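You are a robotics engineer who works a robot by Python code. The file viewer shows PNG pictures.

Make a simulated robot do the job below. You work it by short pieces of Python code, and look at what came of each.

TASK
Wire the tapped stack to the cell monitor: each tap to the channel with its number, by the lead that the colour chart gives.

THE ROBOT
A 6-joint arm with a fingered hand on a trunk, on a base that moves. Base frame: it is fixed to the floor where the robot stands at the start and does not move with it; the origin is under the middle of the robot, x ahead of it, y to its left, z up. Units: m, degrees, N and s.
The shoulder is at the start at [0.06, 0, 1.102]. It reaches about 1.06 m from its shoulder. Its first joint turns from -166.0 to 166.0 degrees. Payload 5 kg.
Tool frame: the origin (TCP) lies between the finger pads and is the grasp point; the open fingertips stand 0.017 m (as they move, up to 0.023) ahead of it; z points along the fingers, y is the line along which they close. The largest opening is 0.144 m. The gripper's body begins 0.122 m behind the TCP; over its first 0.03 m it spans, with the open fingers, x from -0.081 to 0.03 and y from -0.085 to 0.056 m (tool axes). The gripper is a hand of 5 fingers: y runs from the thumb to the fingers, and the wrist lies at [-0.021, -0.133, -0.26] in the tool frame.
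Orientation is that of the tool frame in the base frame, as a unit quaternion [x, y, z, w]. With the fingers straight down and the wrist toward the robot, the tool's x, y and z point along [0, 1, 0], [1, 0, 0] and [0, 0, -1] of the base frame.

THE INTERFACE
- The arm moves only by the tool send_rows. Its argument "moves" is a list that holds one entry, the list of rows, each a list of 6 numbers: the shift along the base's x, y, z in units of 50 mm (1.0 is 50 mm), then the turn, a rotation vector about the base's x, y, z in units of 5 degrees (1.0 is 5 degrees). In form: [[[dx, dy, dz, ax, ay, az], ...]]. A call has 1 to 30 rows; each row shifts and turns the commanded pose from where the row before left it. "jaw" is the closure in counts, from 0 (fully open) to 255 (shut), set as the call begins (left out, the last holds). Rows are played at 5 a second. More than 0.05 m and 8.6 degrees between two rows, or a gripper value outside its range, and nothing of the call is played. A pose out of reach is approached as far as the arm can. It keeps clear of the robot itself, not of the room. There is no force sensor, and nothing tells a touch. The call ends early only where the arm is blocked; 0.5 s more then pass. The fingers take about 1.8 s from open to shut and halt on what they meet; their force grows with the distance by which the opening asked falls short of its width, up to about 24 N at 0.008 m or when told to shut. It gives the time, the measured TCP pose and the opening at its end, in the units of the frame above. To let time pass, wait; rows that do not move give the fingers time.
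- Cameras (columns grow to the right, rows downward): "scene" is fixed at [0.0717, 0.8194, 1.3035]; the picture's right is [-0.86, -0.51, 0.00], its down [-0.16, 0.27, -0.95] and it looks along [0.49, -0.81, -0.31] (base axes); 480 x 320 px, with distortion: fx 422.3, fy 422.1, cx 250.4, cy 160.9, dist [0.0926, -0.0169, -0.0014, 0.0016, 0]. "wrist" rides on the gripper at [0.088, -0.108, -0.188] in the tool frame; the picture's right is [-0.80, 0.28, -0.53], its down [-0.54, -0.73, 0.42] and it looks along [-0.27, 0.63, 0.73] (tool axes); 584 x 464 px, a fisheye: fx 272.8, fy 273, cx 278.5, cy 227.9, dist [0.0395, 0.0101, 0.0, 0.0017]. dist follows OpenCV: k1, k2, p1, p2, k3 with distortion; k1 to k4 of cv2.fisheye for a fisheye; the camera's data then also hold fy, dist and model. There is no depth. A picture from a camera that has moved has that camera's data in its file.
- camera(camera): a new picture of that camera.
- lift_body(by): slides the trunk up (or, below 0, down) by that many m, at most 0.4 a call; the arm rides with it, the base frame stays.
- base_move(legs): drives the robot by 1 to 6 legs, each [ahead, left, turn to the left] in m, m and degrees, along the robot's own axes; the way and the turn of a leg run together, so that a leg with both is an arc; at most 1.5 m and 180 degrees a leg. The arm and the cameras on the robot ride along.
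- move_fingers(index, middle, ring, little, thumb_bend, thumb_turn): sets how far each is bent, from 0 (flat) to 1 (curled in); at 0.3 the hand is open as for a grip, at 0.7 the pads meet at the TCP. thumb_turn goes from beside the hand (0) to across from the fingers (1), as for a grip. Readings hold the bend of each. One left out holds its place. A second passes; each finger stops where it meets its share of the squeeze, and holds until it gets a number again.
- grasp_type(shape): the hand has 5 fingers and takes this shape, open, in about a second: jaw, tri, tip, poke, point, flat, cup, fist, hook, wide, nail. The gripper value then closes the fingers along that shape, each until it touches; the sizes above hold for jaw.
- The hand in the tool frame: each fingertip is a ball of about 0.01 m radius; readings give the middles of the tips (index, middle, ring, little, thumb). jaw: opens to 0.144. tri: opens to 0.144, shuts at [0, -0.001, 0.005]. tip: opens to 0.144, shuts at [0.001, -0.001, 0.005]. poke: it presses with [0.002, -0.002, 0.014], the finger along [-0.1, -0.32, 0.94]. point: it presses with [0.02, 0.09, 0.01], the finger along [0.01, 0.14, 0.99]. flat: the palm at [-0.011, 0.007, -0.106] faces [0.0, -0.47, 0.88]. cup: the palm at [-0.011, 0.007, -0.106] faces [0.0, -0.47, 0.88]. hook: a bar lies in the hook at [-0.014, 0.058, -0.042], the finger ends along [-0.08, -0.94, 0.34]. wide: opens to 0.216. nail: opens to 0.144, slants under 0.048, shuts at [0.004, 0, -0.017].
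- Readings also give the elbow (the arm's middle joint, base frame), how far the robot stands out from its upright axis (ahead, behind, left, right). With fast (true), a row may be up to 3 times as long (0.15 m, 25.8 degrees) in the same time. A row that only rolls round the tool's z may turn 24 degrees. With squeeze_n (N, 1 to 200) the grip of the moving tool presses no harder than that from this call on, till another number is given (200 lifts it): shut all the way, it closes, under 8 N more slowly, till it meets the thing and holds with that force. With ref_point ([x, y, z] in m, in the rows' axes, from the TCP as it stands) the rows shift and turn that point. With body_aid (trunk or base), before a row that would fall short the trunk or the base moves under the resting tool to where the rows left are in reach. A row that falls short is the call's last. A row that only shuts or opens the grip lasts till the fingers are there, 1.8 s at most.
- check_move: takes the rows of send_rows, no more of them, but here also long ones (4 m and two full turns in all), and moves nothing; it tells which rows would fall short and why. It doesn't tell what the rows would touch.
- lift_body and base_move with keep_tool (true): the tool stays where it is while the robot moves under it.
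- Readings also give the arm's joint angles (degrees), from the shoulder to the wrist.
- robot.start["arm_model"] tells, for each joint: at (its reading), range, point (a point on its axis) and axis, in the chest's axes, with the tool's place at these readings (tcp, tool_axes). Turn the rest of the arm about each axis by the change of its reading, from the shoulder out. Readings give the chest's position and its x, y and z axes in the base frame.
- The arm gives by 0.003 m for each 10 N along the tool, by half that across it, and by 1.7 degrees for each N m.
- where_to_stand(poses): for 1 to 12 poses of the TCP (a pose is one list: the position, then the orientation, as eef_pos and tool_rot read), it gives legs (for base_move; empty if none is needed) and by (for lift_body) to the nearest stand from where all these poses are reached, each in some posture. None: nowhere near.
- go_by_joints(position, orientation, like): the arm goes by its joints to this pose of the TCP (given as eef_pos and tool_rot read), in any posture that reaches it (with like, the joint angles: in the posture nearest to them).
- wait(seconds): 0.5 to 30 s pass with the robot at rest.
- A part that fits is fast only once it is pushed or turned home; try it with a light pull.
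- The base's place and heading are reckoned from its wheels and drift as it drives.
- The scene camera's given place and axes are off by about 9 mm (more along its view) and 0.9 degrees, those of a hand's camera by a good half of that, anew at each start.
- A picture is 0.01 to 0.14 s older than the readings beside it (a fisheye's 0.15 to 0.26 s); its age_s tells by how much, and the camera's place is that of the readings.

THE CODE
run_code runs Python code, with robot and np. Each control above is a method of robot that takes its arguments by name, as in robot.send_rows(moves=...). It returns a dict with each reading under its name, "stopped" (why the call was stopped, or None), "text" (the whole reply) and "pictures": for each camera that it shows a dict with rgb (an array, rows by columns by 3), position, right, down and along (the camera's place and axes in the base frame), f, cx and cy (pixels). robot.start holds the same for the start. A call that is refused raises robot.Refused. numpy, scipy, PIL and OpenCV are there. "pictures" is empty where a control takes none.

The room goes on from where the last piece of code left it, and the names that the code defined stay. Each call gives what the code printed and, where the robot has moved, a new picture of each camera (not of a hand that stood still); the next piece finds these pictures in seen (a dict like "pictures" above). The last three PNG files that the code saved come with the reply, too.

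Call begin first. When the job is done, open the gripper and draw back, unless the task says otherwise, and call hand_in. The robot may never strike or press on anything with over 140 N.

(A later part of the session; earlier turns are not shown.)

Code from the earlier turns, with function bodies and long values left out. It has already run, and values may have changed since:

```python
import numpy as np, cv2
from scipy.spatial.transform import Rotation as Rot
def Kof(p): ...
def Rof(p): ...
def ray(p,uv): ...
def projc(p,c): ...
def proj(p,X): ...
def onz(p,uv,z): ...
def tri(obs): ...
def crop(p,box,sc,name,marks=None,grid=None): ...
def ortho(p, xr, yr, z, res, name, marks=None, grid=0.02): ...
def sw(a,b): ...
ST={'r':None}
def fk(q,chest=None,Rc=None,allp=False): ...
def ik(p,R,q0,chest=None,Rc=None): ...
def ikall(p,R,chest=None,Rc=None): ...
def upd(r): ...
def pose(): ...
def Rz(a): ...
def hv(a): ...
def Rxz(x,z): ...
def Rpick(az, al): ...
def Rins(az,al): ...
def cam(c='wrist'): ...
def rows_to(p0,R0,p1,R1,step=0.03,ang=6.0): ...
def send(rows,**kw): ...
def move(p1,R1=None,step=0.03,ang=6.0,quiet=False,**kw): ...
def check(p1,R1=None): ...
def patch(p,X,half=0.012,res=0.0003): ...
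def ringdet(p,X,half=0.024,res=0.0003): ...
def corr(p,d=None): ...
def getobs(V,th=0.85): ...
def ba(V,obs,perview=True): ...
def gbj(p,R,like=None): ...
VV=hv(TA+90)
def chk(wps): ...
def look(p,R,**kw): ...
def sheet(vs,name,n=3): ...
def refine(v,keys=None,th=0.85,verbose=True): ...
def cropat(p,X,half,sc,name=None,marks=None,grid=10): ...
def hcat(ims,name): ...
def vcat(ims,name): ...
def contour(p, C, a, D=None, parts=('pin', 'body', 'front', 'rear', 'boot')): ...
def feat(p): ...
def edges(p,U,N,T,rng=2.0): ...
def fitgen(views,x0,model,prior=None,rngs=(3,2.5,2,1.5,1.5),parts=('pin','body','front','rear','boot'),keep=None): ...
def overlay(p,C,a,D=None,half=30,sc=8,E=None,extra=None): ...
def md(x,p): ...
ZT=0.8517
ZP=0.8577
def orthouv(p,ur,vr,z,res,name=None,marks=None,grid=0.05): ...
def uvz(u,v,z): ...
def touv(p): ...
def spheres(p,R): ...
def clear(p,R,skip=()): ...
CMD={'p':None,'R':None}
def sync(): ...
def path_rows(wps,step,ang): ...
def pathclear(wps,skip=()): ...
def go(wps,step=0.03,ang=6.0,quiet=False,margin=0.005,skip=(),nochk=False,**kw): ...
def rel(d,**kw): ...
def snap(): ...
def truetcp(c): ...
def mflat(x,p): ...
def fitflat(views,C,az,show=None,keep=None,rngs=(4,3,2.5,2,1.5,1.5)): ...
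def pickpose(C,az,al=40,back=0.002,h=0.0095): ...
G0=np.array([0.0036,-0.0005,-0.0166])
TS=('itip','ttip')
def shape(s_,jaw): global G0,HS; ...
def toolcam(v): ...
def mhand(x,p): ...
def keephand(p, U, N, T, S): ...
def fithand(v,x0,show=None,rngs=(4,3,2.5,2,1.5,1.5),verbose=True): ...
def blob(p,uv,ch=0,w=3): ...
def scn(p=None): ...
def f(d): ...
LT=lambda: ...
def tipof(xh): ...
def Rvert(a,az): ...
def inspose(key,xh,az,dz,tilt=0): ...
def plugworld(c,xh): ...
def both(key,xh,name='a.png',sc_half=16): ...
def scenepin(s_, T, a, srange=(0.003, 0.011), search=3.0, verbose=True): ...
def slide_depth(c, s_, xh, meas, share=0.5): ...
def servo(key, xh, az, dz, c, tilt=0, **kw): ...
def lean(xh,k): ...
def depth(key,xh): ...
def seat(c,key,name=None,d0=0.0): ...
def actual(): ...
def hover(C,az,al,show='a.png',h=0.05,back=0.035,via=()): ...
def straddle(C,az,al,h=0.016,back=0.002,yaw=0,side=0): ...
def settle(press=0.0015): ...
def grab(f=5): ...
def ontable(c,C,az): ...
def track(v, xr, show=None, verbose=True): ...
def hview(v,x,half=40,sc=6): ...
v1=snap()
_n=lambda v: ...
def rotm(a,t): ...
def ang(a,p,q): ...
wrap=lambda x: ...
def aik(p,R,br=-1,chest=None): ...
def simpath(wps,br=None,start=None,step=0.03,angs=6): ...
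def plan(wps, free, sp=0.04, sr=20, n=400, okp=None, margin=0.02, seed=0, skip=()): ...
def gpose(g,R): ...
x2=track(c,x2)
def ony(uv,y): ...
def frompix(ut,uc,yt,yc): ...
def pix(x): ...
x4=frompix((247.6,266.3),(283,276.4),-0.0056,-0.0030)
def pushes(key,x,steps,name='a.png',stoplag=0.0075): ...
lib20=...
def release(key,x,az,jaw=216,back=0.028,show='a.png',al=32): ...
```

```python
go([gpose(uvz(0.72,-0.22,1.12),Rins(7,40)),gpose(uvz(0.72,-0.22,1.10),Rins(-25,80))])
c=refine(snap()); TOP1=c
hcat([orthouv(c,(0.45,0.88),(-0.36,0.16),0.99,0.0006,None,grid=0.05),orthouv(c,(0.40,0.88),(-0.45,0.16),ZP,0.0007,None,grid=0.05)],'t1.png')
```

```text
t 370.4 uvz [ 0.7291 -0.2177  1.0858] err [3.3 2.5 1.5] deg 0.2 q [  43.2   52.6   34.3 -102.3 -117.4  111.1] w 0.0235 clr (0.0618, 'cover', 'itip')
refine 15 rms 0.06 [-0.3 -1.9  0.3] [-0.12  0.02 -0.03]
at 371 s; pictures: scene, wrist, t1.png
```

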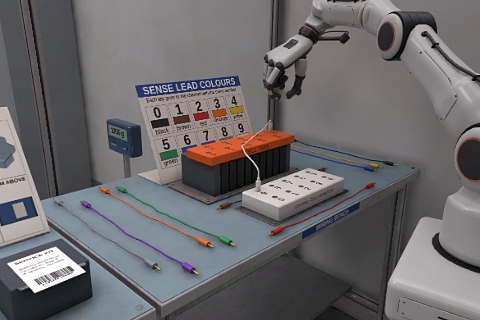

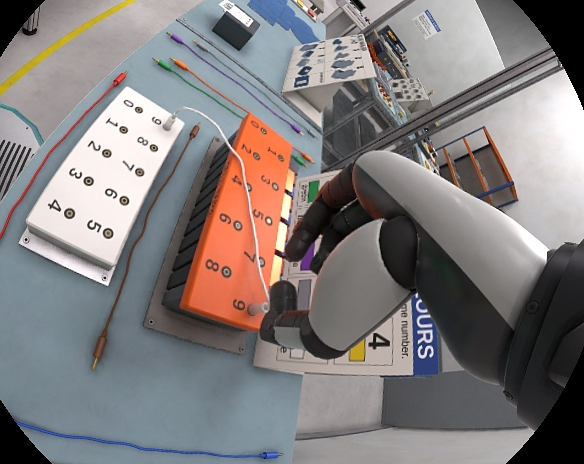

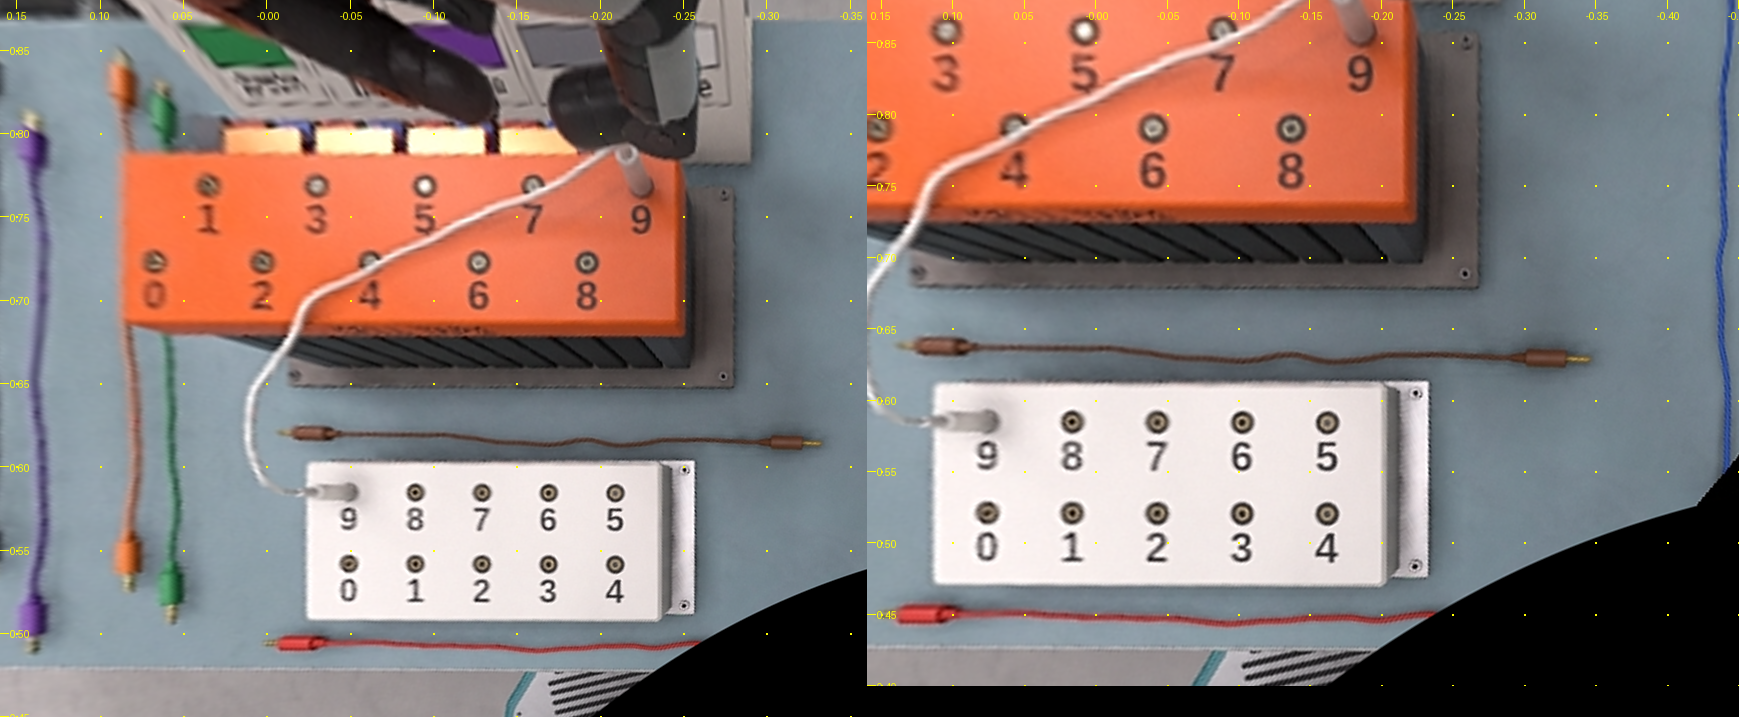

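```python
Cb,azb=fitflat([TOP1],uvz(0.629,-0.315,ZP),-104)
for az,al in[(77,0),(77,10),(77,-10),(257,0),(257,10),(240,10),(240,0)]:
    p,R=pickpose(Cb,az,al); print(az,al,aik(p,R),aik(p,R,1),clear(p,R,TS)[:3])
for g,R in[((0.55,-0.25,1.38),Rins(-13,25)),((0.52,0.0,1.42),Rins(-13,25)),((0.52,0.0,1.42),Rins(-13,50)),((0.9,0.19,1.33),Rins(-13,25)),((0.55,0.18,0.862),Rpick(167,0)),((0.6,-0.3,1.2),Rpick(200,0)),((0.6,-0.3,1.3),Rins(-13,50))]:
    print(g,aik(*gpose(uvz(*g),R)))
```

```text
flat fit uv [ 0.6296 -0.315   0.8577] az -104.7 med res 0.08
77 0 [  52.5706   36.4752   97.4125 -115.1599  -31.7302  101.1662] [ 52.5706  36.4752  97.4125  48.6606  31.73   -95.0174] [(0.0059, 'table', 'idip'), (0.0351, 'plate', 'idip'), (0.0441, 'cover', 'imcp')]
77 10 [  55.6977   40.8291   91.1204 -112.8427  -44.5348  110.0495] [ 55.6977  40.8291  91.1204  44.0087  44.5347 -93.1019] [(0.006, 'table', 'idip'), (0.0364, 'plate', 'idip'), (0.0565, 'cover', 'imcp')]
77 -10 [  49.0671   33.1587  103.0581 -113.8444  -18.5938   89.3692] [ 49.0671  33.1587 103.0581  56.797   18.5936 -99.9966] [(0.0055, 'table', 'idip'), (0.0338, 'cover', 'imcp'), (0.0338, 'plate', 'idip')]
257 0 [  36.5716   77.5995   22.3211 -132.7168 -150.771    36.9576] [ 36.5716  77.5995  22.3211 -77.6514 150.7708  92.0227] [(0.0059, 'table', 'idip'), (0.0072, 'cover', 'palm2'), (0.0229, 'monitor', 'lpip')]
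257 10 [  33.6296   70.0966   37.4024 -152.243  -132.0793   31.6568] [ 33.6296  70.0966  37.4024 -69.0044 132.0791 114.8948] [(-0.0134, 'cover', 'palm2'), (0.006, 'table', 'idip'), (0.0124, 'stack', 'palm2')]
240 10 None None [(-0.0043, 'cover', 'palm2'), (0.006, 'table', 'idip'), (0.0063, 'monitor', 'lpip')]
240 0 None None [(0.0059, 'table', 'idip'), (0.0144, 'monitor', 'lpip'), (0.0197, 'cover', 'palm2')]
(0.55, -0.25, 1.38) [  68.2711    6.5528   80.7582  -69.8811 -117.631    56.0457]
(0.52, 0.0, 1.42) [ 44.1951 -23.9637 104.4889 -86.5901 -90.1224  58.0082]
(0.52, 0.0, 1.42) [  38.1104   -9.8862   81.3747  -95.1681 -109.0156   94.5102]
(0.9, 0.19, 1.33) [   9.5179   33.1961   50.8183 -113.1118  -51.1382   61.0821]
(0.55, 0.18, 0.862) [   9.706    30.4093  107.6807 -113.8158  -60.5832   74.1266]
(0.6, -0.3, 1.2) None
(0.6, -0.3, 1.3) [  61.3934   29.1002   50.4871  -80.4433 -128.5336   85.1928]
at 371 s; pictures: none, as the robot has not moved
```

```python
p,R=pickpose(Cb,azb+180-4,0)
go([gpose(uvz(0.66,-0.30,1.08),Rpick(75,10)),(p+[0,0,0.05]+VV*0.0,R)])
c=refine(snap()); Cb,azb=fitflat([TOP1,c],Cb,azb)
c1,g=straddle(Cb,azb+180,0,h=0.016,back=-0.001,yaw=0,side=0.002)
c1=settle(); c2=grab(5)
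rel([0,0,0.03],step=0.008,skip=TS,margin=-0.01)
c3=corr(snap()); print(ST['r']['gripper_width'])
hcat([crop(c_,(235,225,335,325),5,None,grid=10) for c_ in(c1,c2,c3)],'a1.png')
```

```text
t 375.6 uvz [ 0.6299 -0.3208  0.8958] err [ 0.3 -0.3  1.2] deg 0.3 q [  51.2   30.3   99.1 -124.9  -30.1  116.5] w 0.0235 clr (0.0469, 'cover', 'imcp')
refine 6 rms 0.05 [ 0.1 -0.7 -0.4] [ 0.1   0.13 -0.05]
flat fit uv [ 0.6296 -0.3149  0.8577] az -104.7 med res 0.12
straddle: G-plug along,side,height mm [ 3.3  2.1 16.2]
G height 16.2 -> 9.2
closed 0.0091 [0.0047, 0.0128, -0.0172] [0.0024, -0.0158, -0.0185]
t 385.1 uvz [ 0.6333 -0.3154  0.8728] err [3.4 1.6 1.9] deg 0.2 q [  51.5   33.1   98.5 -118.7  -31.2  106.9] w 0.0082 clr (0.0173, 'table', 'idip')
0.0082
at 386 s; pictures: scene, wrist, a1.png
```

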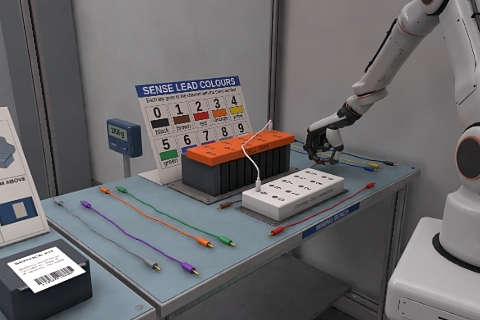

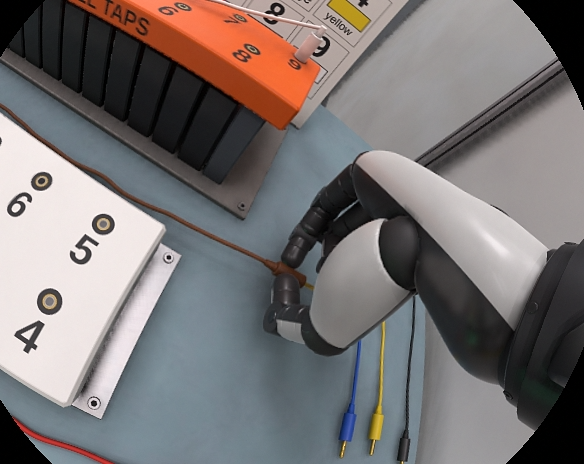

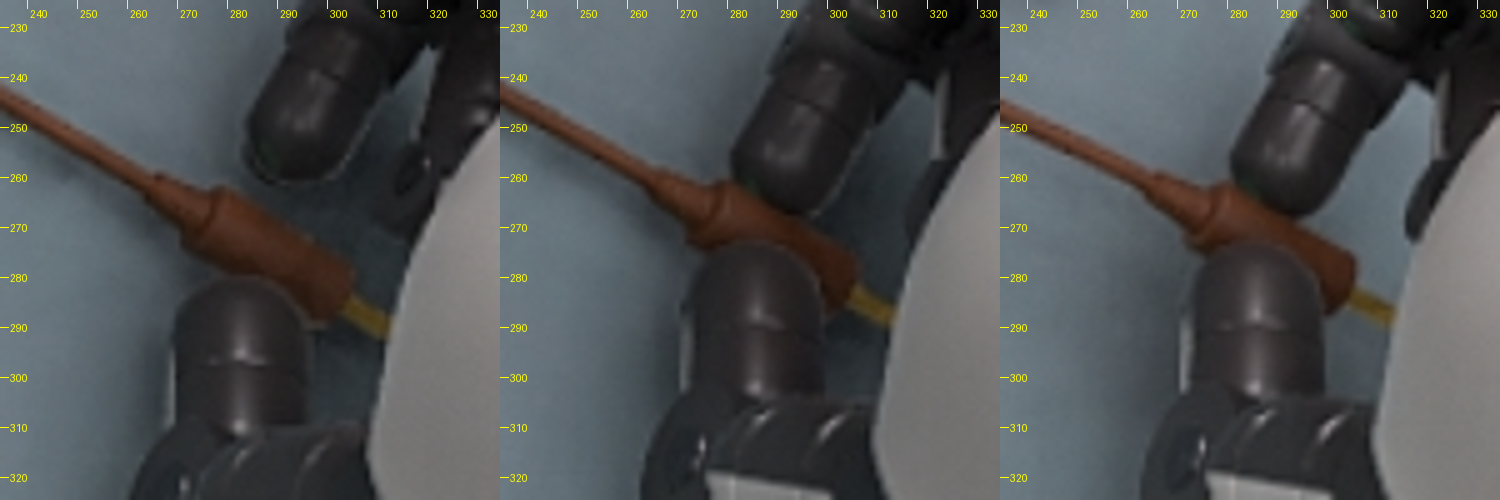

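```python
w=plan([gpose(uvz(0.64,-0.32,1.02),Rpick(77,15)),gpose(uvz(0.645,-0.26,1.2),Rins(-40,50)),gpose(uvz(0.64,-0.2,1.39),Rins(-25,35))],[1],sp=0.01,skip=TS,margin=0.01)
go(w,step=0.015,ang=4,skip=TS); upd(robot.wait(seconds=2)); print(ST['r']['gripper_width'])
```

```text
plan cost 105 [[0.64, -0.32, 1.02], [0.64, -0.26, 1.2], [0.64, -0.2, 1.39]]
t 395.9 uvz [ 0.6586 -0.1997  1.3854] err [3.8 2.2 2. ] deg 0.4 q [ 52.    7.3  73.3 -94.1 -91.6  68.5] w 0.0081 clr (0.0438, 'cover', 'imcp')
0.0081
at 398 s; pictures: scene, wrist
```

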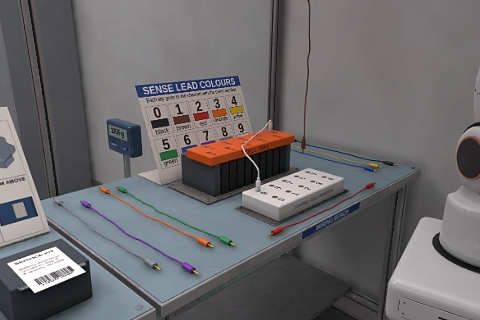

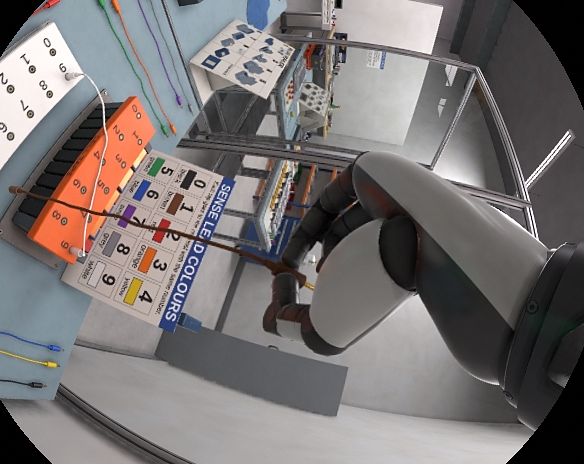

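```python
w=plan([gpose(uvz(0.55,-0.12,1.46),Rins(-20,30)),gpose(uvz(0.56,0.19,1.45),Rins(-20,25)),gpose(uvz(0.80,0.19,1.39),Rins(-30,15)),gpose(uvz(0.92,0.185,1.335),Rins(-30,10))],[0,1],sp=0.01,sr=10)
go(w,step=0.015,ang=4); upd(robot.wait(seconds=2)); print(ST['r']['gripper_width'])
s_=scn(); crop(s_,(80,60,260,240),5,'s1.png',marks=proj(s_,np.array([uvz(0.92,0.185,ZT),uvz(0.92,0.185,ZT+0.03)])))
```

```text
plan cost 133 [[0.55, -0.12, 1.46], [0.56, 0.19, 1.45], [0.8, 0.19, 1.39], [0.92, 0.19, 1.34]]
t 412.3 uvz [0.94   0.1836 1.3353] err [ 4.2  2.1 -0.4] deg 0.3 q [   2.3   27.7   66.6 -109.7  -11.9   30.9] w 0.0056 clr (0.1905, 'chart3', 'ttip')
0.0056
at 415 s; pictures: scene, wrist, s1.png
```

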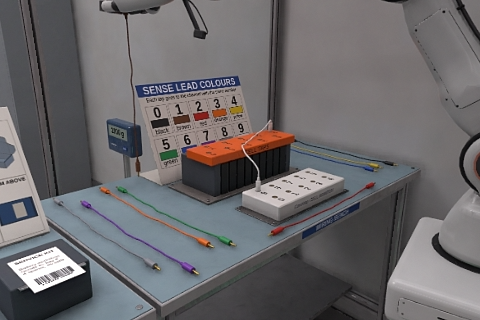

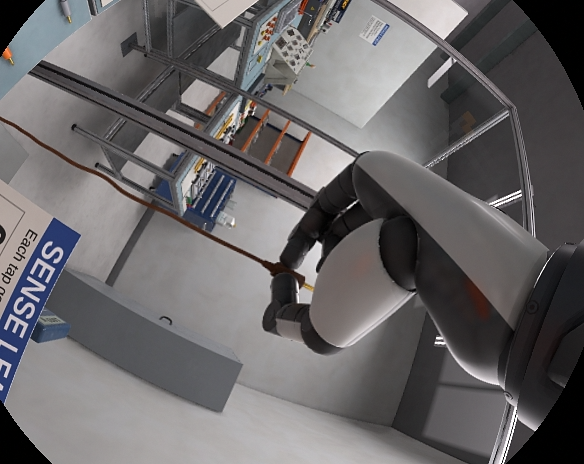

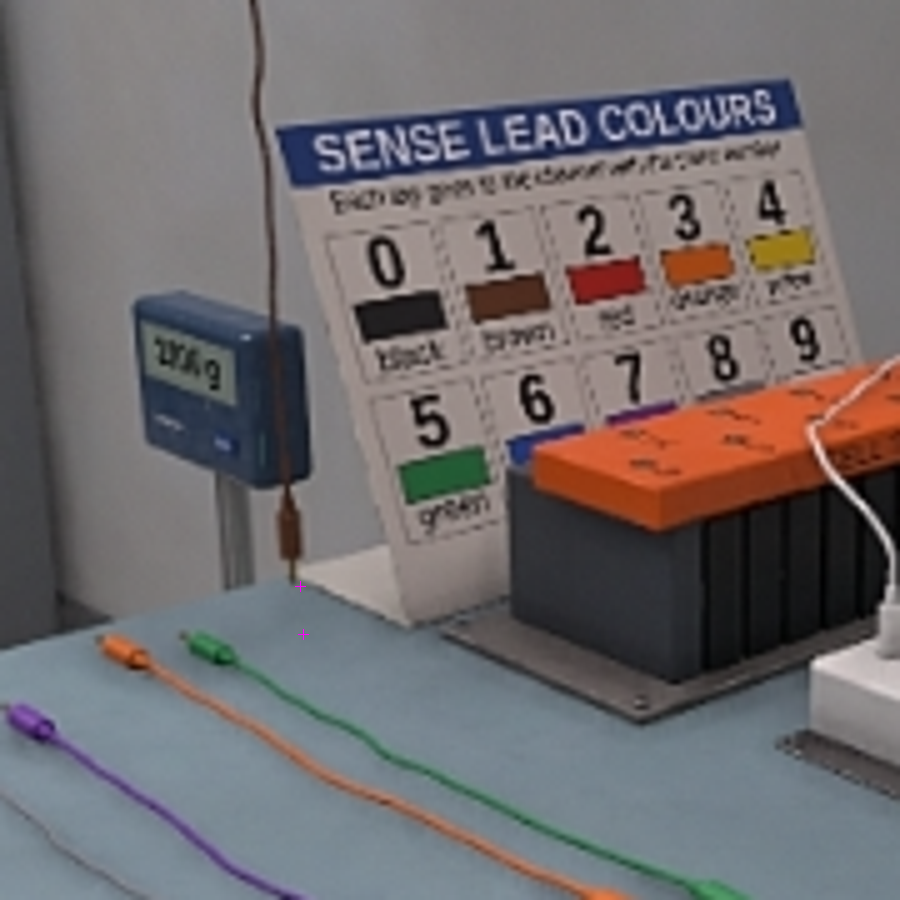

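```python
w=plan([gpose(uvz(0.87,0.185,1.27),Rins(-35,-5)),gpose(uvz(0.78,0.185,1.17),Rins(-70,10)),gpose(uvz(0.66,0.185,1.04),Rpick(0,45)),gpose(uvz(0.56,0.183,0.92),Rpick(-13,5)),gpose(uvz(0.55,0.183,0.875),Rpick(-13,0))],[0,1,2],sp=0.003,sr=15,skip=TS,margin=0.008)
go(w,step=0.015,ang=4,skip=TS); c=corr(snap()); print(ST['r']['gripper_width'])
```

```text
Traceback (most recent call last):
  File "code63", line 2, in <module>
    w=plan([gpose(uvz(0.87,0.185,1.27),Rins(-35,-5)),gpose(uvz(0.78,0.185,1.17),Rins(-70,10)),gpose(uvz(0.66,0.185,1.04),Rpick(0,45)),gpose(uvz(0.56,0.183,0.92),Rpick(-13,5)),gpose(uvz(0.55,0.183,0.875),Rpick(-13,0))],[0,1,2],sp=0.003,sr=15,skip=TS,margin=0.008)
RuntimeError: no plan (0 kinematically fine)
at 415 s; pictures: none, as the robot has not moved
```

```python
W=[gpose(uvz(0.87,0.185,1.27),Rins(-35,-5)),gpose(uvz(0.78,0.185,1.17),Rins(-70,10)),gpose(uvz(0.66,0.185,1.04),Rpick(0,45)),gpose(uvz(0.56,0.183,0.92),Rpick(-13,5)),gpose(uvz(0.55,0.183,0.875),Rpick(-13,0))]
for w_ in W: print(aik(*w_))
for az in(-13,10,30,50,77):
    for al in(0,15,25): print(az,al,aik(*gpose(uvz(0.55,0.183,0.875),Rpick(az,al))))
```

```text
[ -1.1856  20.8994  94.9392   7.0876 -34.7701 -82.4075]
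[ -18.305    24.9654   94.5113   92.7162  -61.1701 -125.9461]
[-20.41    14.2471 116.7122 122.2862 -61.1414  13.976 ]
[-20.3285  28.3495 101.4821 170.4371 -85.992  -12.6151]
[-19.6978  33.5726 100.0936 172.266  -84.768  -15.3014]
-13 0 [-19.6978  33.5726 100.0936 172.266  -84.768  -15.3014]
-13 15 [-23.5453  28.9428 110.7192 157.1762 -73.3221   0.4052]
-13 25 [-26.3321  27.7496 116.5433 146.34   -68.9987  14.6994]
10 0 [-20.832   27.0888 110.9942 155.1426 -68.8663 -31.0792]
10 15 [-22.3612  21.7923 122.6256 136.3797 -55.8535 -12.098 ]
10 25 [-23.5374  20.2741 129.298  120.5059 -51.2431   6.9458]
30 0 [-19.8214  21.6284 119.8439 139.1267 -53.8695 -43.5831]
30 15 [-18.2152  16.5773 130.9209 114.4509 -39.8407 -20.3425]
30 25 [-16.9484  15.3539 137.336   89.9977 -36.0644   6.2761]
50 0 [-16.4872  16.9893 127.0643 121.2473 -37.8407 -54.9991]
50 15 [-11.0622  13.311  135.9092  84.0763 -23.3472 -21.6651]
50 25 [ -6.922   13.19   140.7626  43.0355 -23.3709  21.2832]
77 0 [ -8.494   13.4484 132.36    89.3118 -14.721  -64.3144]
77 15 [  0.6229  13.5537 135.5641 -23.5757 -11.0633  47.7723]
77 25 [  6.6194  15.8569 136.5712 -43.3503 -24.0509  74.4317]
at 415 s; pictures: none, as the robot has not moved
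```

```python
w=plan(W[:3]+[gpose(uvz(0.56,0.18,0.92),Rpick(5,10)),gpose(uvz(0.55,0.178,0.872),Rpick(5,4))],[0,1,2],sp=0.003,sr=15,skip=TS,margin=0.008)
go(w,step=0.015,ang=4,skip=TS); c=corr(snap()); print(ST['r']['gripper_width'])
```

```text
plan cost 365 [[0.87, 0.19, 1.27], [0.78, 0.19, 1.17], [0.67, 0.18, 1.04], [0.56, 0.18, 0.92], [0.55, 0.18, 0.87]]
t 431.3 uvz [0.551  0.1838 0.855 ] err [ 4.7  6.1 -0.2] deg 0.5 q [-21.1  27.6 111.  154.7 -68.2 -24.1] w 0.0045 clr (0.0168, 'table', 'idip')
0.0045
at 432 s; pictures: scene, wrist
```

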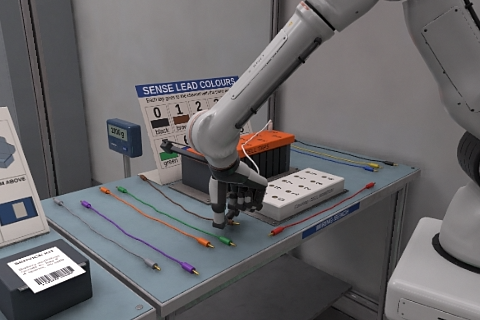

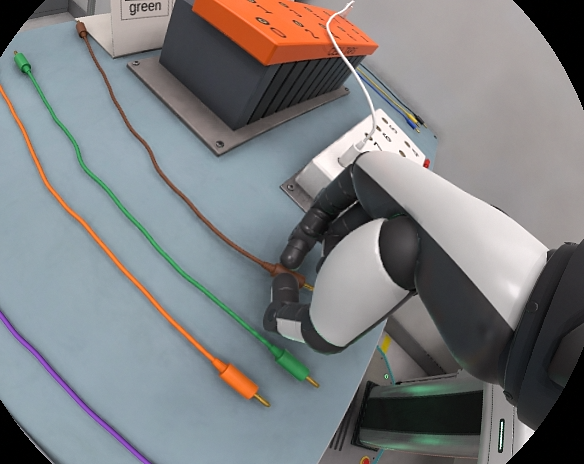

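```python
rel(-VV*0.008+[0,0,-0.009],step=0.004,skip=TS,margin=0)
send([[0]*6]*2,jaw=214); upd(robot.wait(seconds=0.5))
rel([0,0,0.06],step=0.012,skip=TS,margin=0)
Cg=uvz(0.535,0.40,ZP)
p,R=pickpose(Cg,163,26)
w=plan([gpose(uvz(0.58,0.24,1.05),Rpick(20,25)),gpose(uvz(0.6,0.3,1.06),Rpick(80,40)),gpose(uvz(0.58,0.38,1.02),Rpick(150,26)),(p+[0,0,0.05]-hv(167)*0.035,R)],[0,1,2],sp=0.02)
go(w); c=refine(snap()); Cg,azg=fitflat([c],Cg,167,'a1.png')
orthouv(c,(0.42,1.02),(0.05,0.55),ZP,0.0007,'t1.png')
```

```text
t 433.5 uvz [0.5508 0.175  0.8448] err [ 4.3  5.4 -1.4] deg 0.5 q [-20.3  28.1 112.  153.  -66.4 -23.9] w 0.0045 clr (0.0078, 'table', 'idip')
t 437.2 uvz [0.5499 0.1747 0.9072] err [3.4 5.3 1. ] deg 0.5 q [-20.3  21.5 111.2 158.2 -72.9 -27.6] w 0.0232 clr (0.0269, 'monitor', 'rpip')
plan cost 358 [[0.58, 0.24, 1.04], [0.58, 0.3, 1.05], [0.58, 0.36, 1.02], [0.57, 0.4, 0.91]]
t 445.0 uvz [0.5699 0.4052 0.8957] err [2.9 3.8 1. ] deg 0.4 q [  -8.2   52.6   66.4 -108.2  -86.9  130.2] w 0.0232 clr (0.0487, 'table', 'itip')
no sockets
flat fit uv [0.5359 0.4031 0.8577] az 165.6 med res 0.11
at 446 s; pictures: scene, wrist, a1.png, t1.png
```

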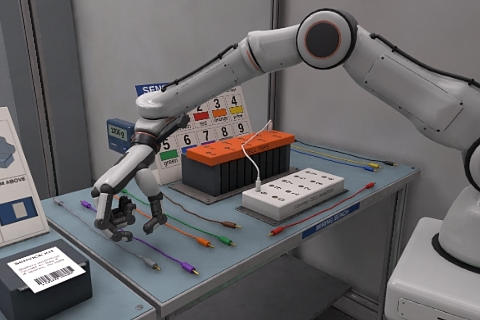

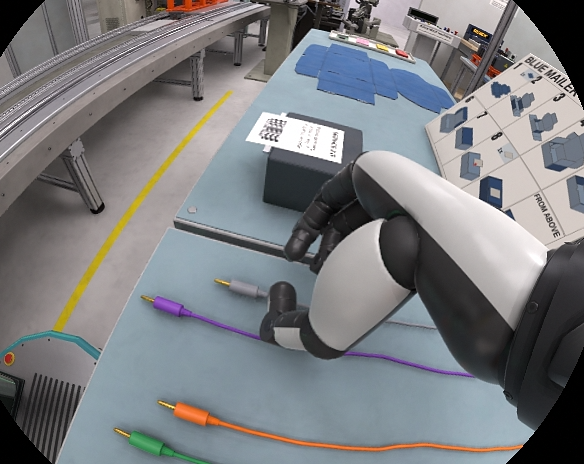

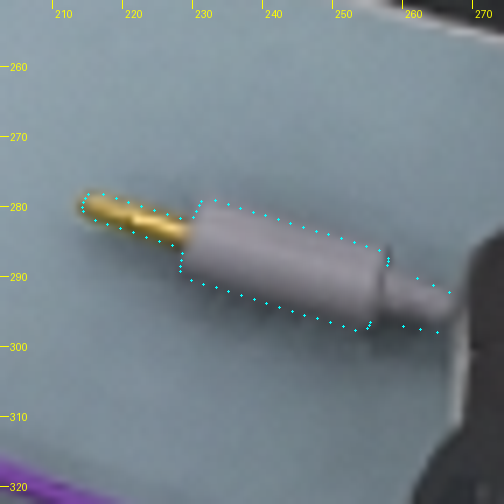

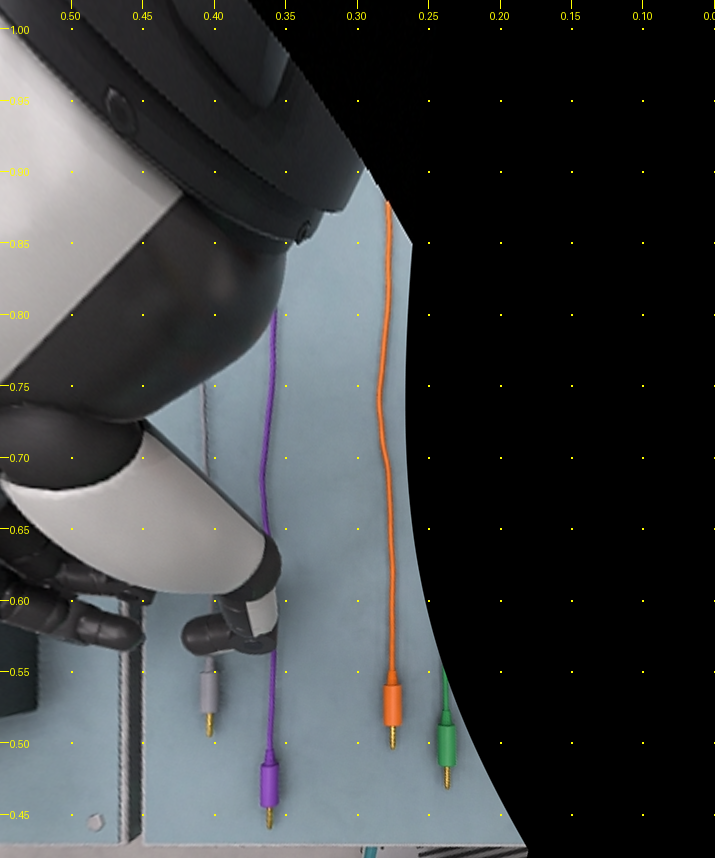

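```python
rel([0,0,0.10]); shape('tip',255)
Rs=Rpick(167,-15)
w=plan([gpose(uvz(0.66,0.2,1.08),Rs),gpose(uvz(0.668,0.095,1.05),Rs),gpose(uvz(0.668,0.095,0.965),Rs)],[0],sp=0.01,margin=0.005)
go(w); c=refine(snap()); tp,tR=truetcp(c); print(touv(tp+tR@G0))
crop(scn(),(180,90,360,230),6,'s1.png')
```

```text
t 446.7 uvz [0.5703 0.4063 0.9945] err [ 3.5  4.8 -0.2] deg 0.2 q [  -8.3   45.8   63.5 -106.5  -95.1  140.6] w 0.0232 clr (0.0687, 'table', 'itip')
tip 0.0 [0.0029, 0.0042, 0.0056] [-0.0004, -0.0118, 0.0037]
plan cost 48 [[0.66, 0.2, 1.08], [0.67, 0.1, 1.05], [0.67, 0.1, 0.96]]
t 459.5 uvz [0.6715 0.1023 0.9716] err [5.5 5.2 1.9] deg 0.6 q [  17.8   26.4   93.5 -115.   -69.    75. ] w 0.0 clr (0.0161, 'cover', 'ttip')
refine 7 rms 0.05 [-1.7 -0.3 -0.2] [0.07 0.06 0.08]
[0.6702 0.1003 0.9676]
at 462 s; pictures: scene, wrist, s1.png
```

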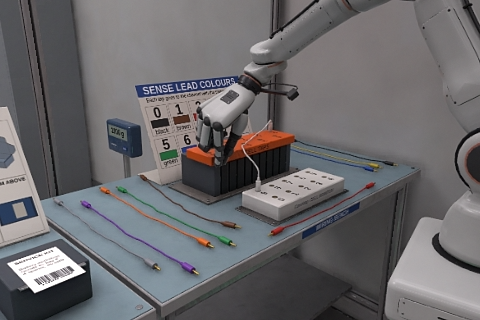

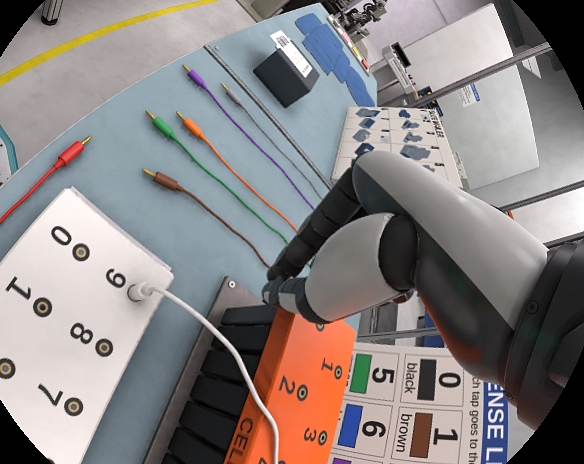

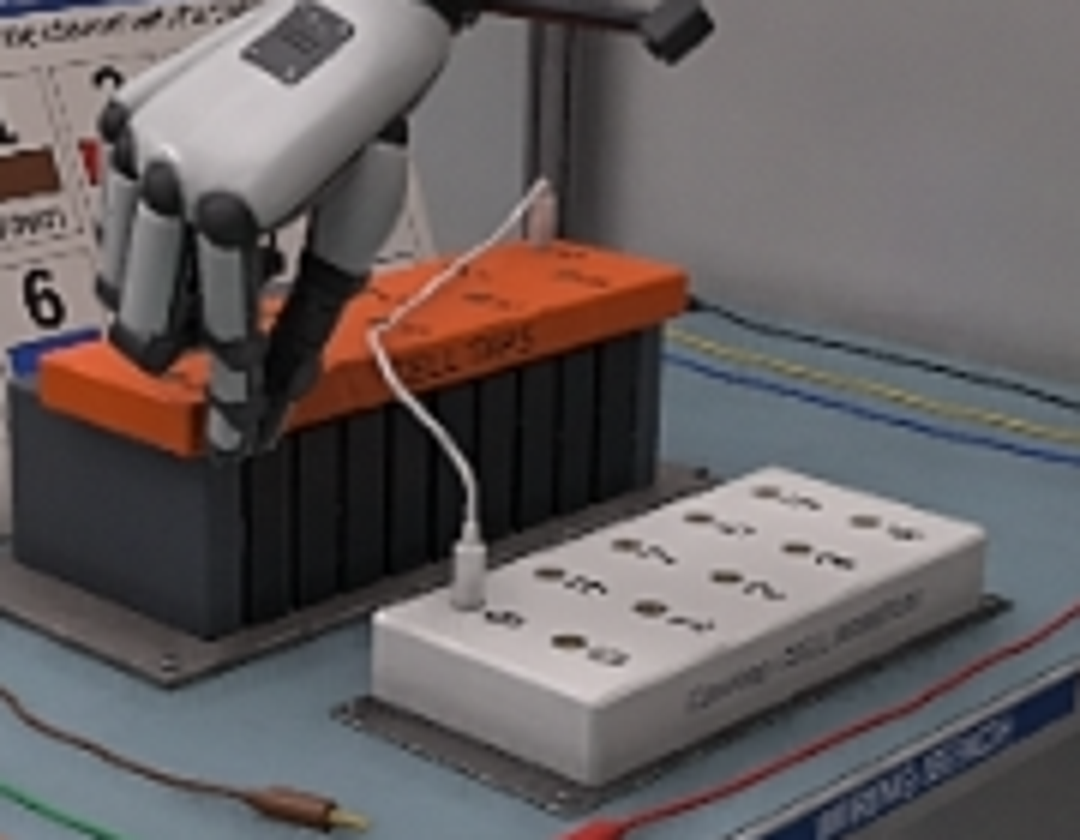

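```python
def rebase():
    c=corr(cam()); tp,tR=truetcp(c); p,R=pose(); CMD['p']=(tp+p)/2; CMD['R']=Rot.from_matrix([tR,R]).mean().as_matrix()
rebase()
go([gpose(uvz(0.672,0.09,0.962),Rs),gpose(uvz(0.672,-0.085,0.962),Rs)],step=0.012)
a_=scn(); c1=cam()
go([gpose(uvz(0.672,-0.07,0.965),Rs),gpose(uvz(0.672,-0.06,1.08),Rs)],step=0.012)
c=refine(snap()); b_=scn()
hcat([crop(a_,(180,90,360,230),5,None),crop(b_,(180,90,360,230),5,None)],'s1.png')
```

```text
t 468.4 uvz [ 0.6711 -0.0848  0.9626] err [-0.3 -0.7 -4.1] deg 0.5 q [  35.7   33.4   84.  -113.3  -84.7   69.2] w 0.0 clr (0.012, 'cover', 'itip')
t 471.4 uvz [ 0.6694 -0.0593  1.0824] err [-1.9  0.1 -2.3] deg 0.5 q [  33.4   26.2   77.7 -110.7  -96.    84.6] w 0.0 clr (0.012, 'cover', 'itip')
refine 14 rms 0.05 [-0.  -0.7  0.1] [-0.01 -0.02 -0.02]
at 472 s; pictures: scene, wrist, s1.png
```

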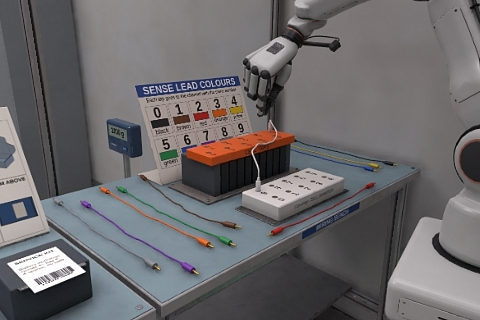

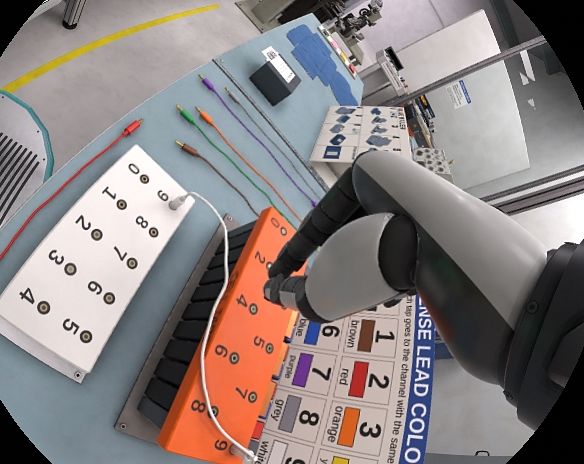

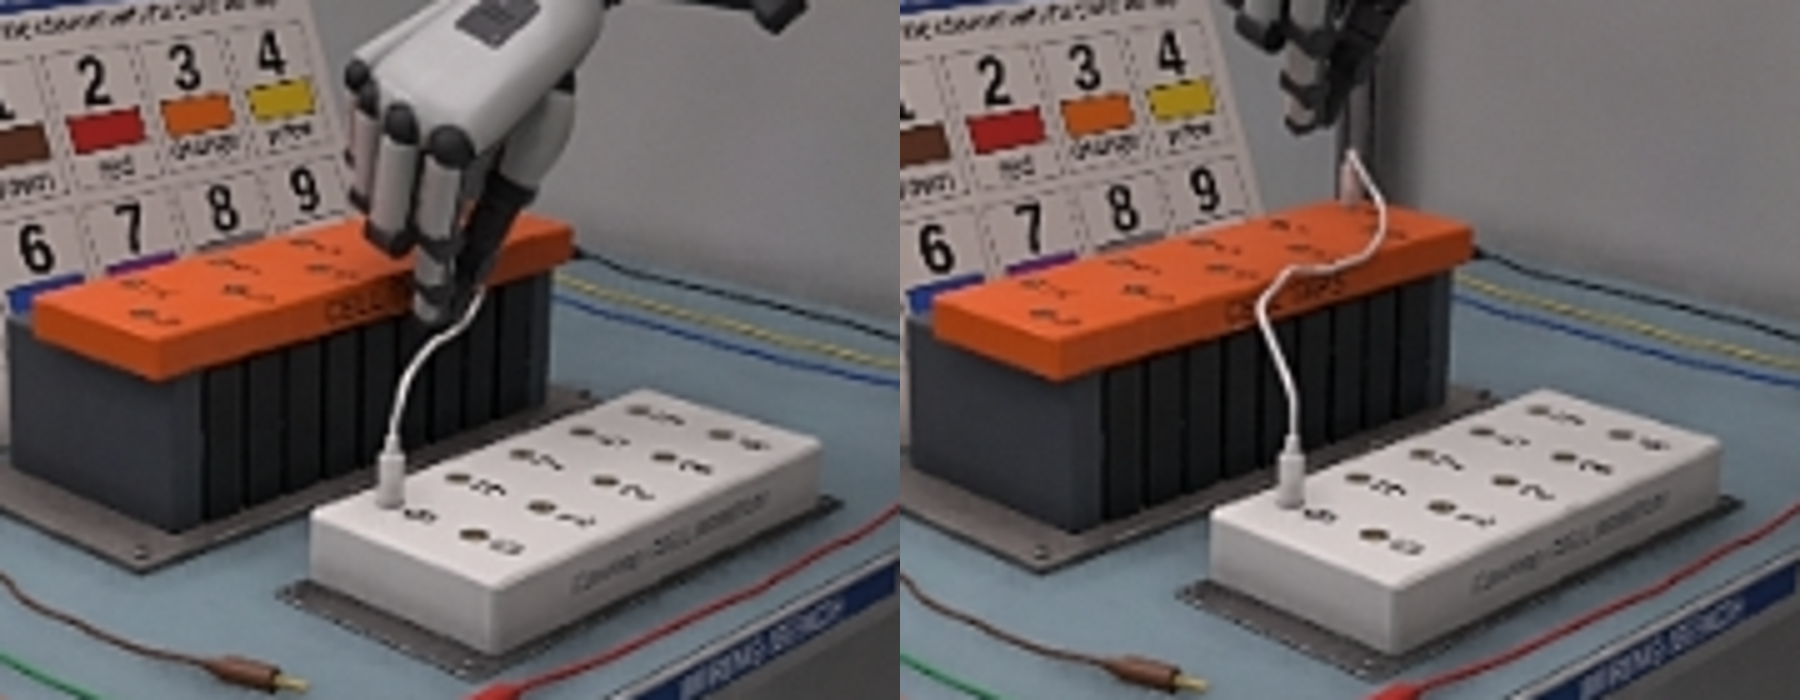

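```python
rebase()
go([gpose(uvz(0.712,-0.218,1.06),Rs),gpose(uvz(0.712,-0.218,1.005),Rs)],step=0.02)
c=refine(snap()); tp,tR=truetcp(c); off=tp-CMD['p']; print(off)
gp=lambda u,v,z,R:(uvz(u,v,z)-R@G0-off,R)
go([gp(0.712,-0.218,0.9915,Rs),gp(0.733,-0.176,0.9915,Rs)],step=0.006,margin=0)
c1=cam()
go([gp(0.728,-0.186,0.995,Rs),gp(0.72,-0.19,1.05,Rs),gp(0.66,-0.10,1.09,Rs)],step=0.012,margin=0)
c=refine(snap())
hcat([crop(c1,(200,200,380,380),4,None),orthouv(c,(0.56,0.82),(-0.28,0.1),0.99,0.0004,None,grid=0.02)],'t1.png')
```

```text
t 475.4 uvz [ 0.7118 -0.2173  1.009 ] err [ 0.5 -0.4 -0.7] deg 0.1 q [  44.2   50.1   49.7 -106.1 -109.7   85.8] w 0.0 clr (0.0173, 'cover', 'itip')
refine 11 rms 0.04 [ 0.2 -0.6 -0.5] [-0.06  0.   -0.03]
[0.0002 0.0001 0.0004]
t 478.7 uvz [ 0.7343 -0.1751  0.9964] err [ 2.2 -0.4  0.6] deg 0.3 q [  40.3   50.    51.6 -108.1 -104.5   85.2] w 0.0 clr (0.0034, 'cover', 'itip')
t 482.4 uvz [ 0.6606 -0.0996  1.095 ] err [ 1.4 -0.8  0.7] deg 0.2 q [  37.1   27.5   74.1 -108.9 -101.7   86.4] w 0.0 clr (0.0069, 'cover', 'itip')
refine 13 rms 0.06 [-0.2 -0.2 -0. ] [-0.13  0.01  0.02]
at 483 s; pictures: scene, wrist, t1.png
```

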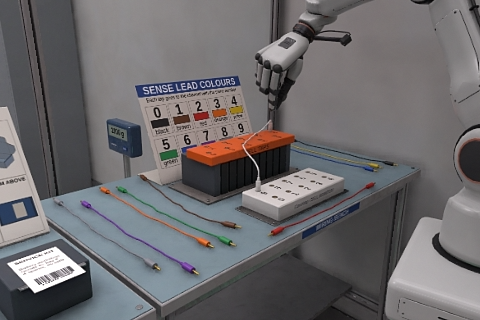

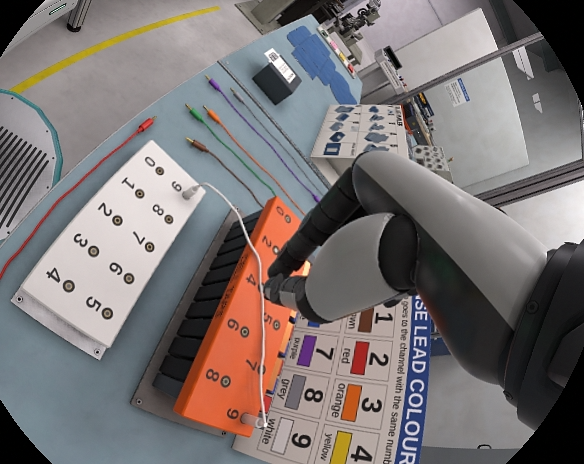

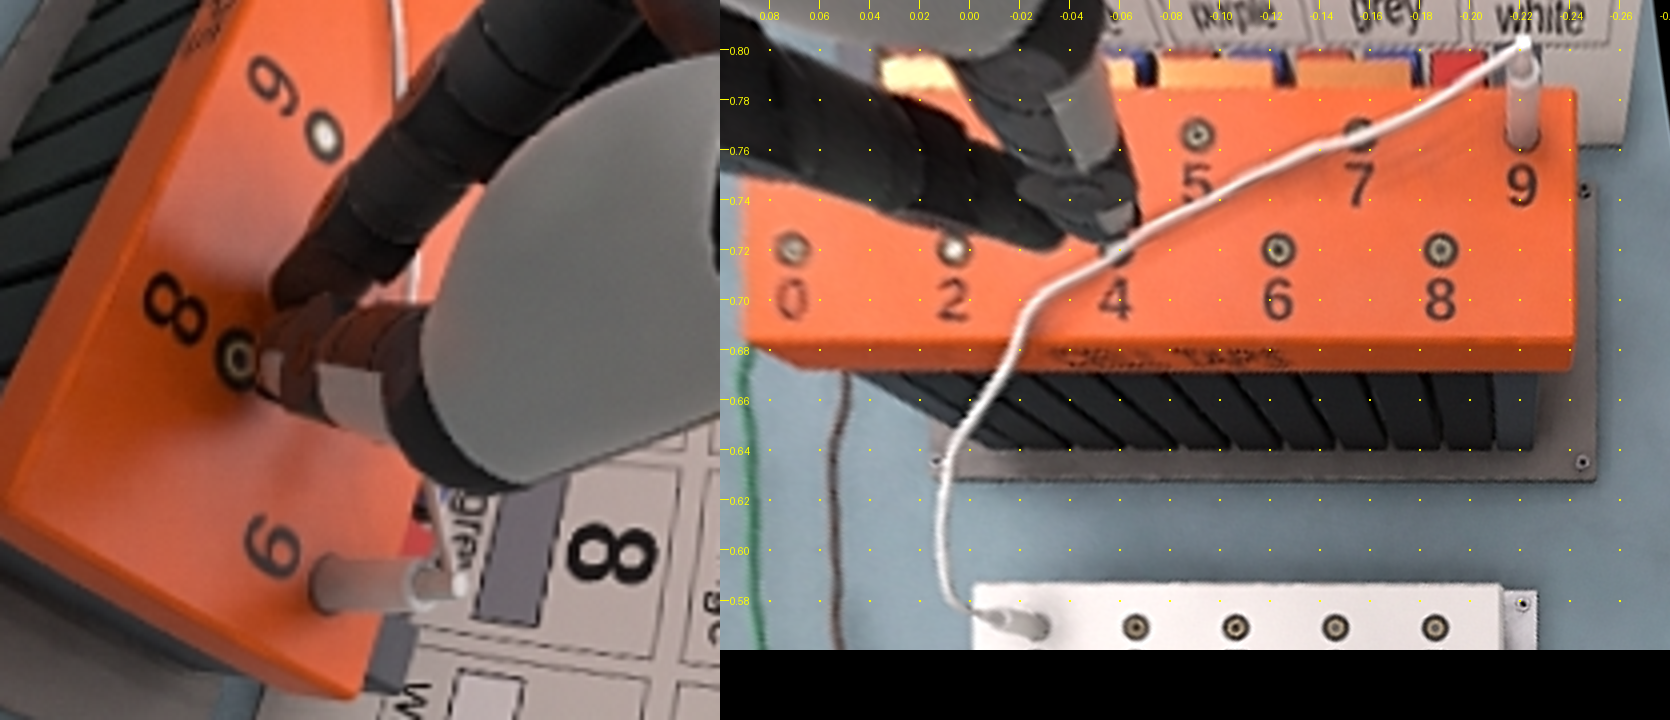

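```python
go([gpose(uvz(0.6,0.3,1.08),Rpick(163,10))]); shape('nail',215); rebase()
Cg,azg,c=hover(Cg,azg,27,show=None)
c1,g=straddle(Cg,azg,27,h=0.016,yaw=-4,side=0.002)
c1=settle(); c2=grab(5); x0=ontable(c2,Cg,azg)
rel([0,0,0.02],step=0.006,skip=TS,margin=-0.01)
c3=corr(snap()); x1=track(c3,x0); print(pix(x1))
hcat([hview(c1,x0),hview(c2,x0),hview(c3,x1)],'a1.png')
```

```text
t 486.9 uvz [0.603  0.3005 1.0846] err [ 1.5 -0.7  0.1] deg 0.3 q [  -0.7   29.8   72.8 -113.3  -92.4  129.7] w 0.0 clr (0.1073, 'cover', 'itip')
nail 0.0246 [0.0042, 0.0223, -0.0158] [0.0027, -0.0232, -0.0181]
t 493.1 uvz [0.5708 0.4024 0.8973] err [ 2. -1.  0.] deg 0.3 q [  -8.2   54.4   63.1 -107.3  -91.1  132.1] w 0.0239 clr (0.0513, 'table', 'itip')
no sockets
flat fit uv [0.5358 0.4039 0.8577] az 168.8 med res 0.27
straddle: G-plug along,side,height mm [-2.4  1.6 16.3]
G height 16.2 -> 9.5
closed 0.007 [0.005, 0.0109, -0.0165] [0.0039, -0.0175, -0.0182]
flat fit uv [0.5359 0.4011 0.8577] az 167.6 med res 0.20
on table: G h 9.0 C [  3.9  -4.1 -13.1] alpha 26.8 yaw -3.4 tip [31.4 -5.9  0.8]
t 501.6 uvz [0.5333 0.406  0.8638] err [-1.3  0.7  0.1] deg 0.4 q [  -9.4   50.8   74.8 -108.1  -81.9  123.4] w 0.006 clr (0.0237, 'table', 'rpip')
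hand fit C [  3.6  -4.1 -12.7] alpha 27.3 yaw -3.4 tip [31.  -5.9  1.5] res 0.19
(array([249.0344, 265.6321]), array([284.65  , 275.0084]))
at 502 s; pictures: scene, wrist, a1.png
```

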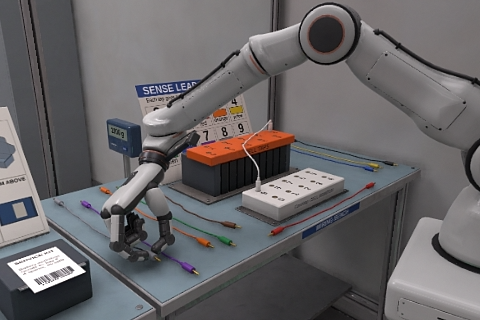

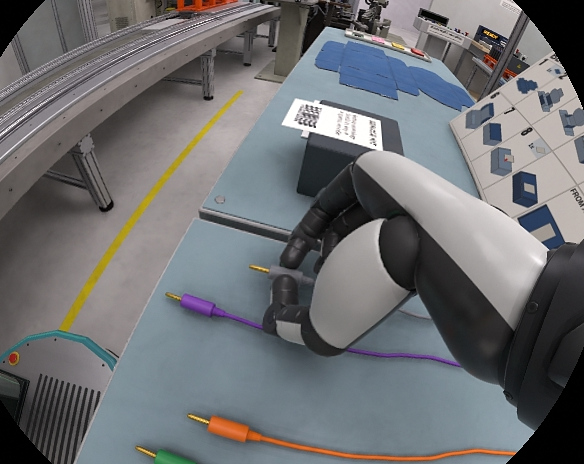

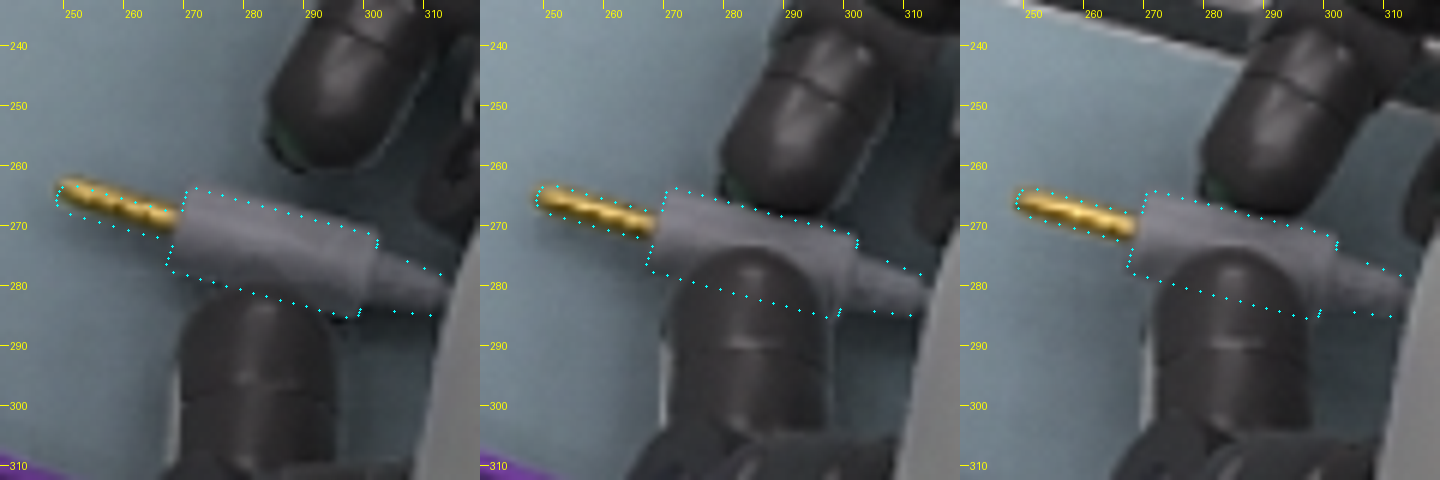

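```python
w=plan([gpose(uvz(0.60,0.40,1.05),Rpick(165,15)),gpose(uvz(0.61,0.39,1.28),Rins(-13,50)),gpose(uvz(0.56,0.37,1.42),Rins(-13,27))],[1],sp=0.01,sr=10,skip=TS,margin=0.01)
go(w,step=0.025,ang=5,skip=TS); a_=scn(); v1=cam()
w=plan([gpose(uvz(0.53,0.0,1.44),Rins(-20,27)),gpose(uvz(0.51,-0.34,1.36),Rins(-45,27))],[0],sp=0.01,sr=10)
go(w,step=0.025,ang=5); upd(robot.wait(seconds=1)); c=corr(cam()); print(ST['r']['gripper_width'])
x2=track(c,x1); hcat([hview(v1,x1),hview(c,x2)],'a1.png')
s_=scn(); hcat([crop(a_,(0,0,240,260),3,None),crop(s_,(220,0,460,260),3,None,marks=proj(s_,np.array([uvz(0.55,-0.37,ZT),uvz(0.55,-0.37,ZT+0.1)])))],'s1.png')
```

```text
Traceback (most recent call last):
  File "code71", line 2, in <module>
    w=plan([gpose(uvz(0.60,0.40,1.05),Rpick(165,15)),gpose(uvz(0.61,0.39,1.28),Rins(-13,50)),gpose(uvz(0.56,0.37,1.42),Rins(-13,27))],[1],sp=0.01,sr=10,skip=TS,margin=0.01)
RuntimeError: no plan (0 kinematically fine)
at 502 s; pictures: none, as the robot has not moved
```

```python
def trace(wps,n=4):
    p0,R0=CMD['p'],CMD['R']
    for p1,R1 in wps:
        rv=Rot.from_matrix(R1@R0.T).as_rotvec()
        for i in range(1,n+1):
            p=p0+(p1-p0)*i/n;R=Rot.from_rotvec(rv*i/n).as_matrix()@R0; q=aik(p,R)
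            print(np.round(touv(p+R@G0),2),None if q is None else np.round(q))
        p0,R0=p1,R1
trace([gpose(uvz(0.60,0.40,1.05),Rpick(165,15)),gpose(uvz(0.61,0.39,1.28),Rins(-13,50)),gpose(uvz(0.56,0.37,1.42),Rins(-13,27))])
```

```text
[0.55 0.4  0.92] [  -9.   47.   74. -109.  -83.  125.]
[0.57 0.4  0.97] [  -9.   44.   71. -111.  -85.  128.]
[0.58 0.4  1.01] [  -9.   42.   68. -112.  -88.  131.]
[0.6  0.4  1.05] [  -8.   41.   63. -112.  -91.  135.]
[0.6  0.4  1.11] [ -10.   30.   71. -120.  -80.  127.]
[0.6  0.4  1.17] [ -12.   20.   77. -128.  -69.  120.]
[0.61 0.39 1.22] [ -15.   11.   83. -136.  -58.  113.]
[0.61 0.39 1.28] [ -17.    4.   87. -144.  -47.  107.]
[0.6  0.38 1.32] [ -18.   -1.   89. -148.  -44.  107.]
[0.58 0.38 1.35] [ -20.   -5.   91. -153.  -40.  107.]
[0.57 0.37 1.39] [ -22.   -9.   93. -158.  -37.  107.]
[0.56 0.37 1.42] [ -23.  -12.   94. -164.  -34.  108.]
at 502 s; pictures: none, as the robot has not moved
```

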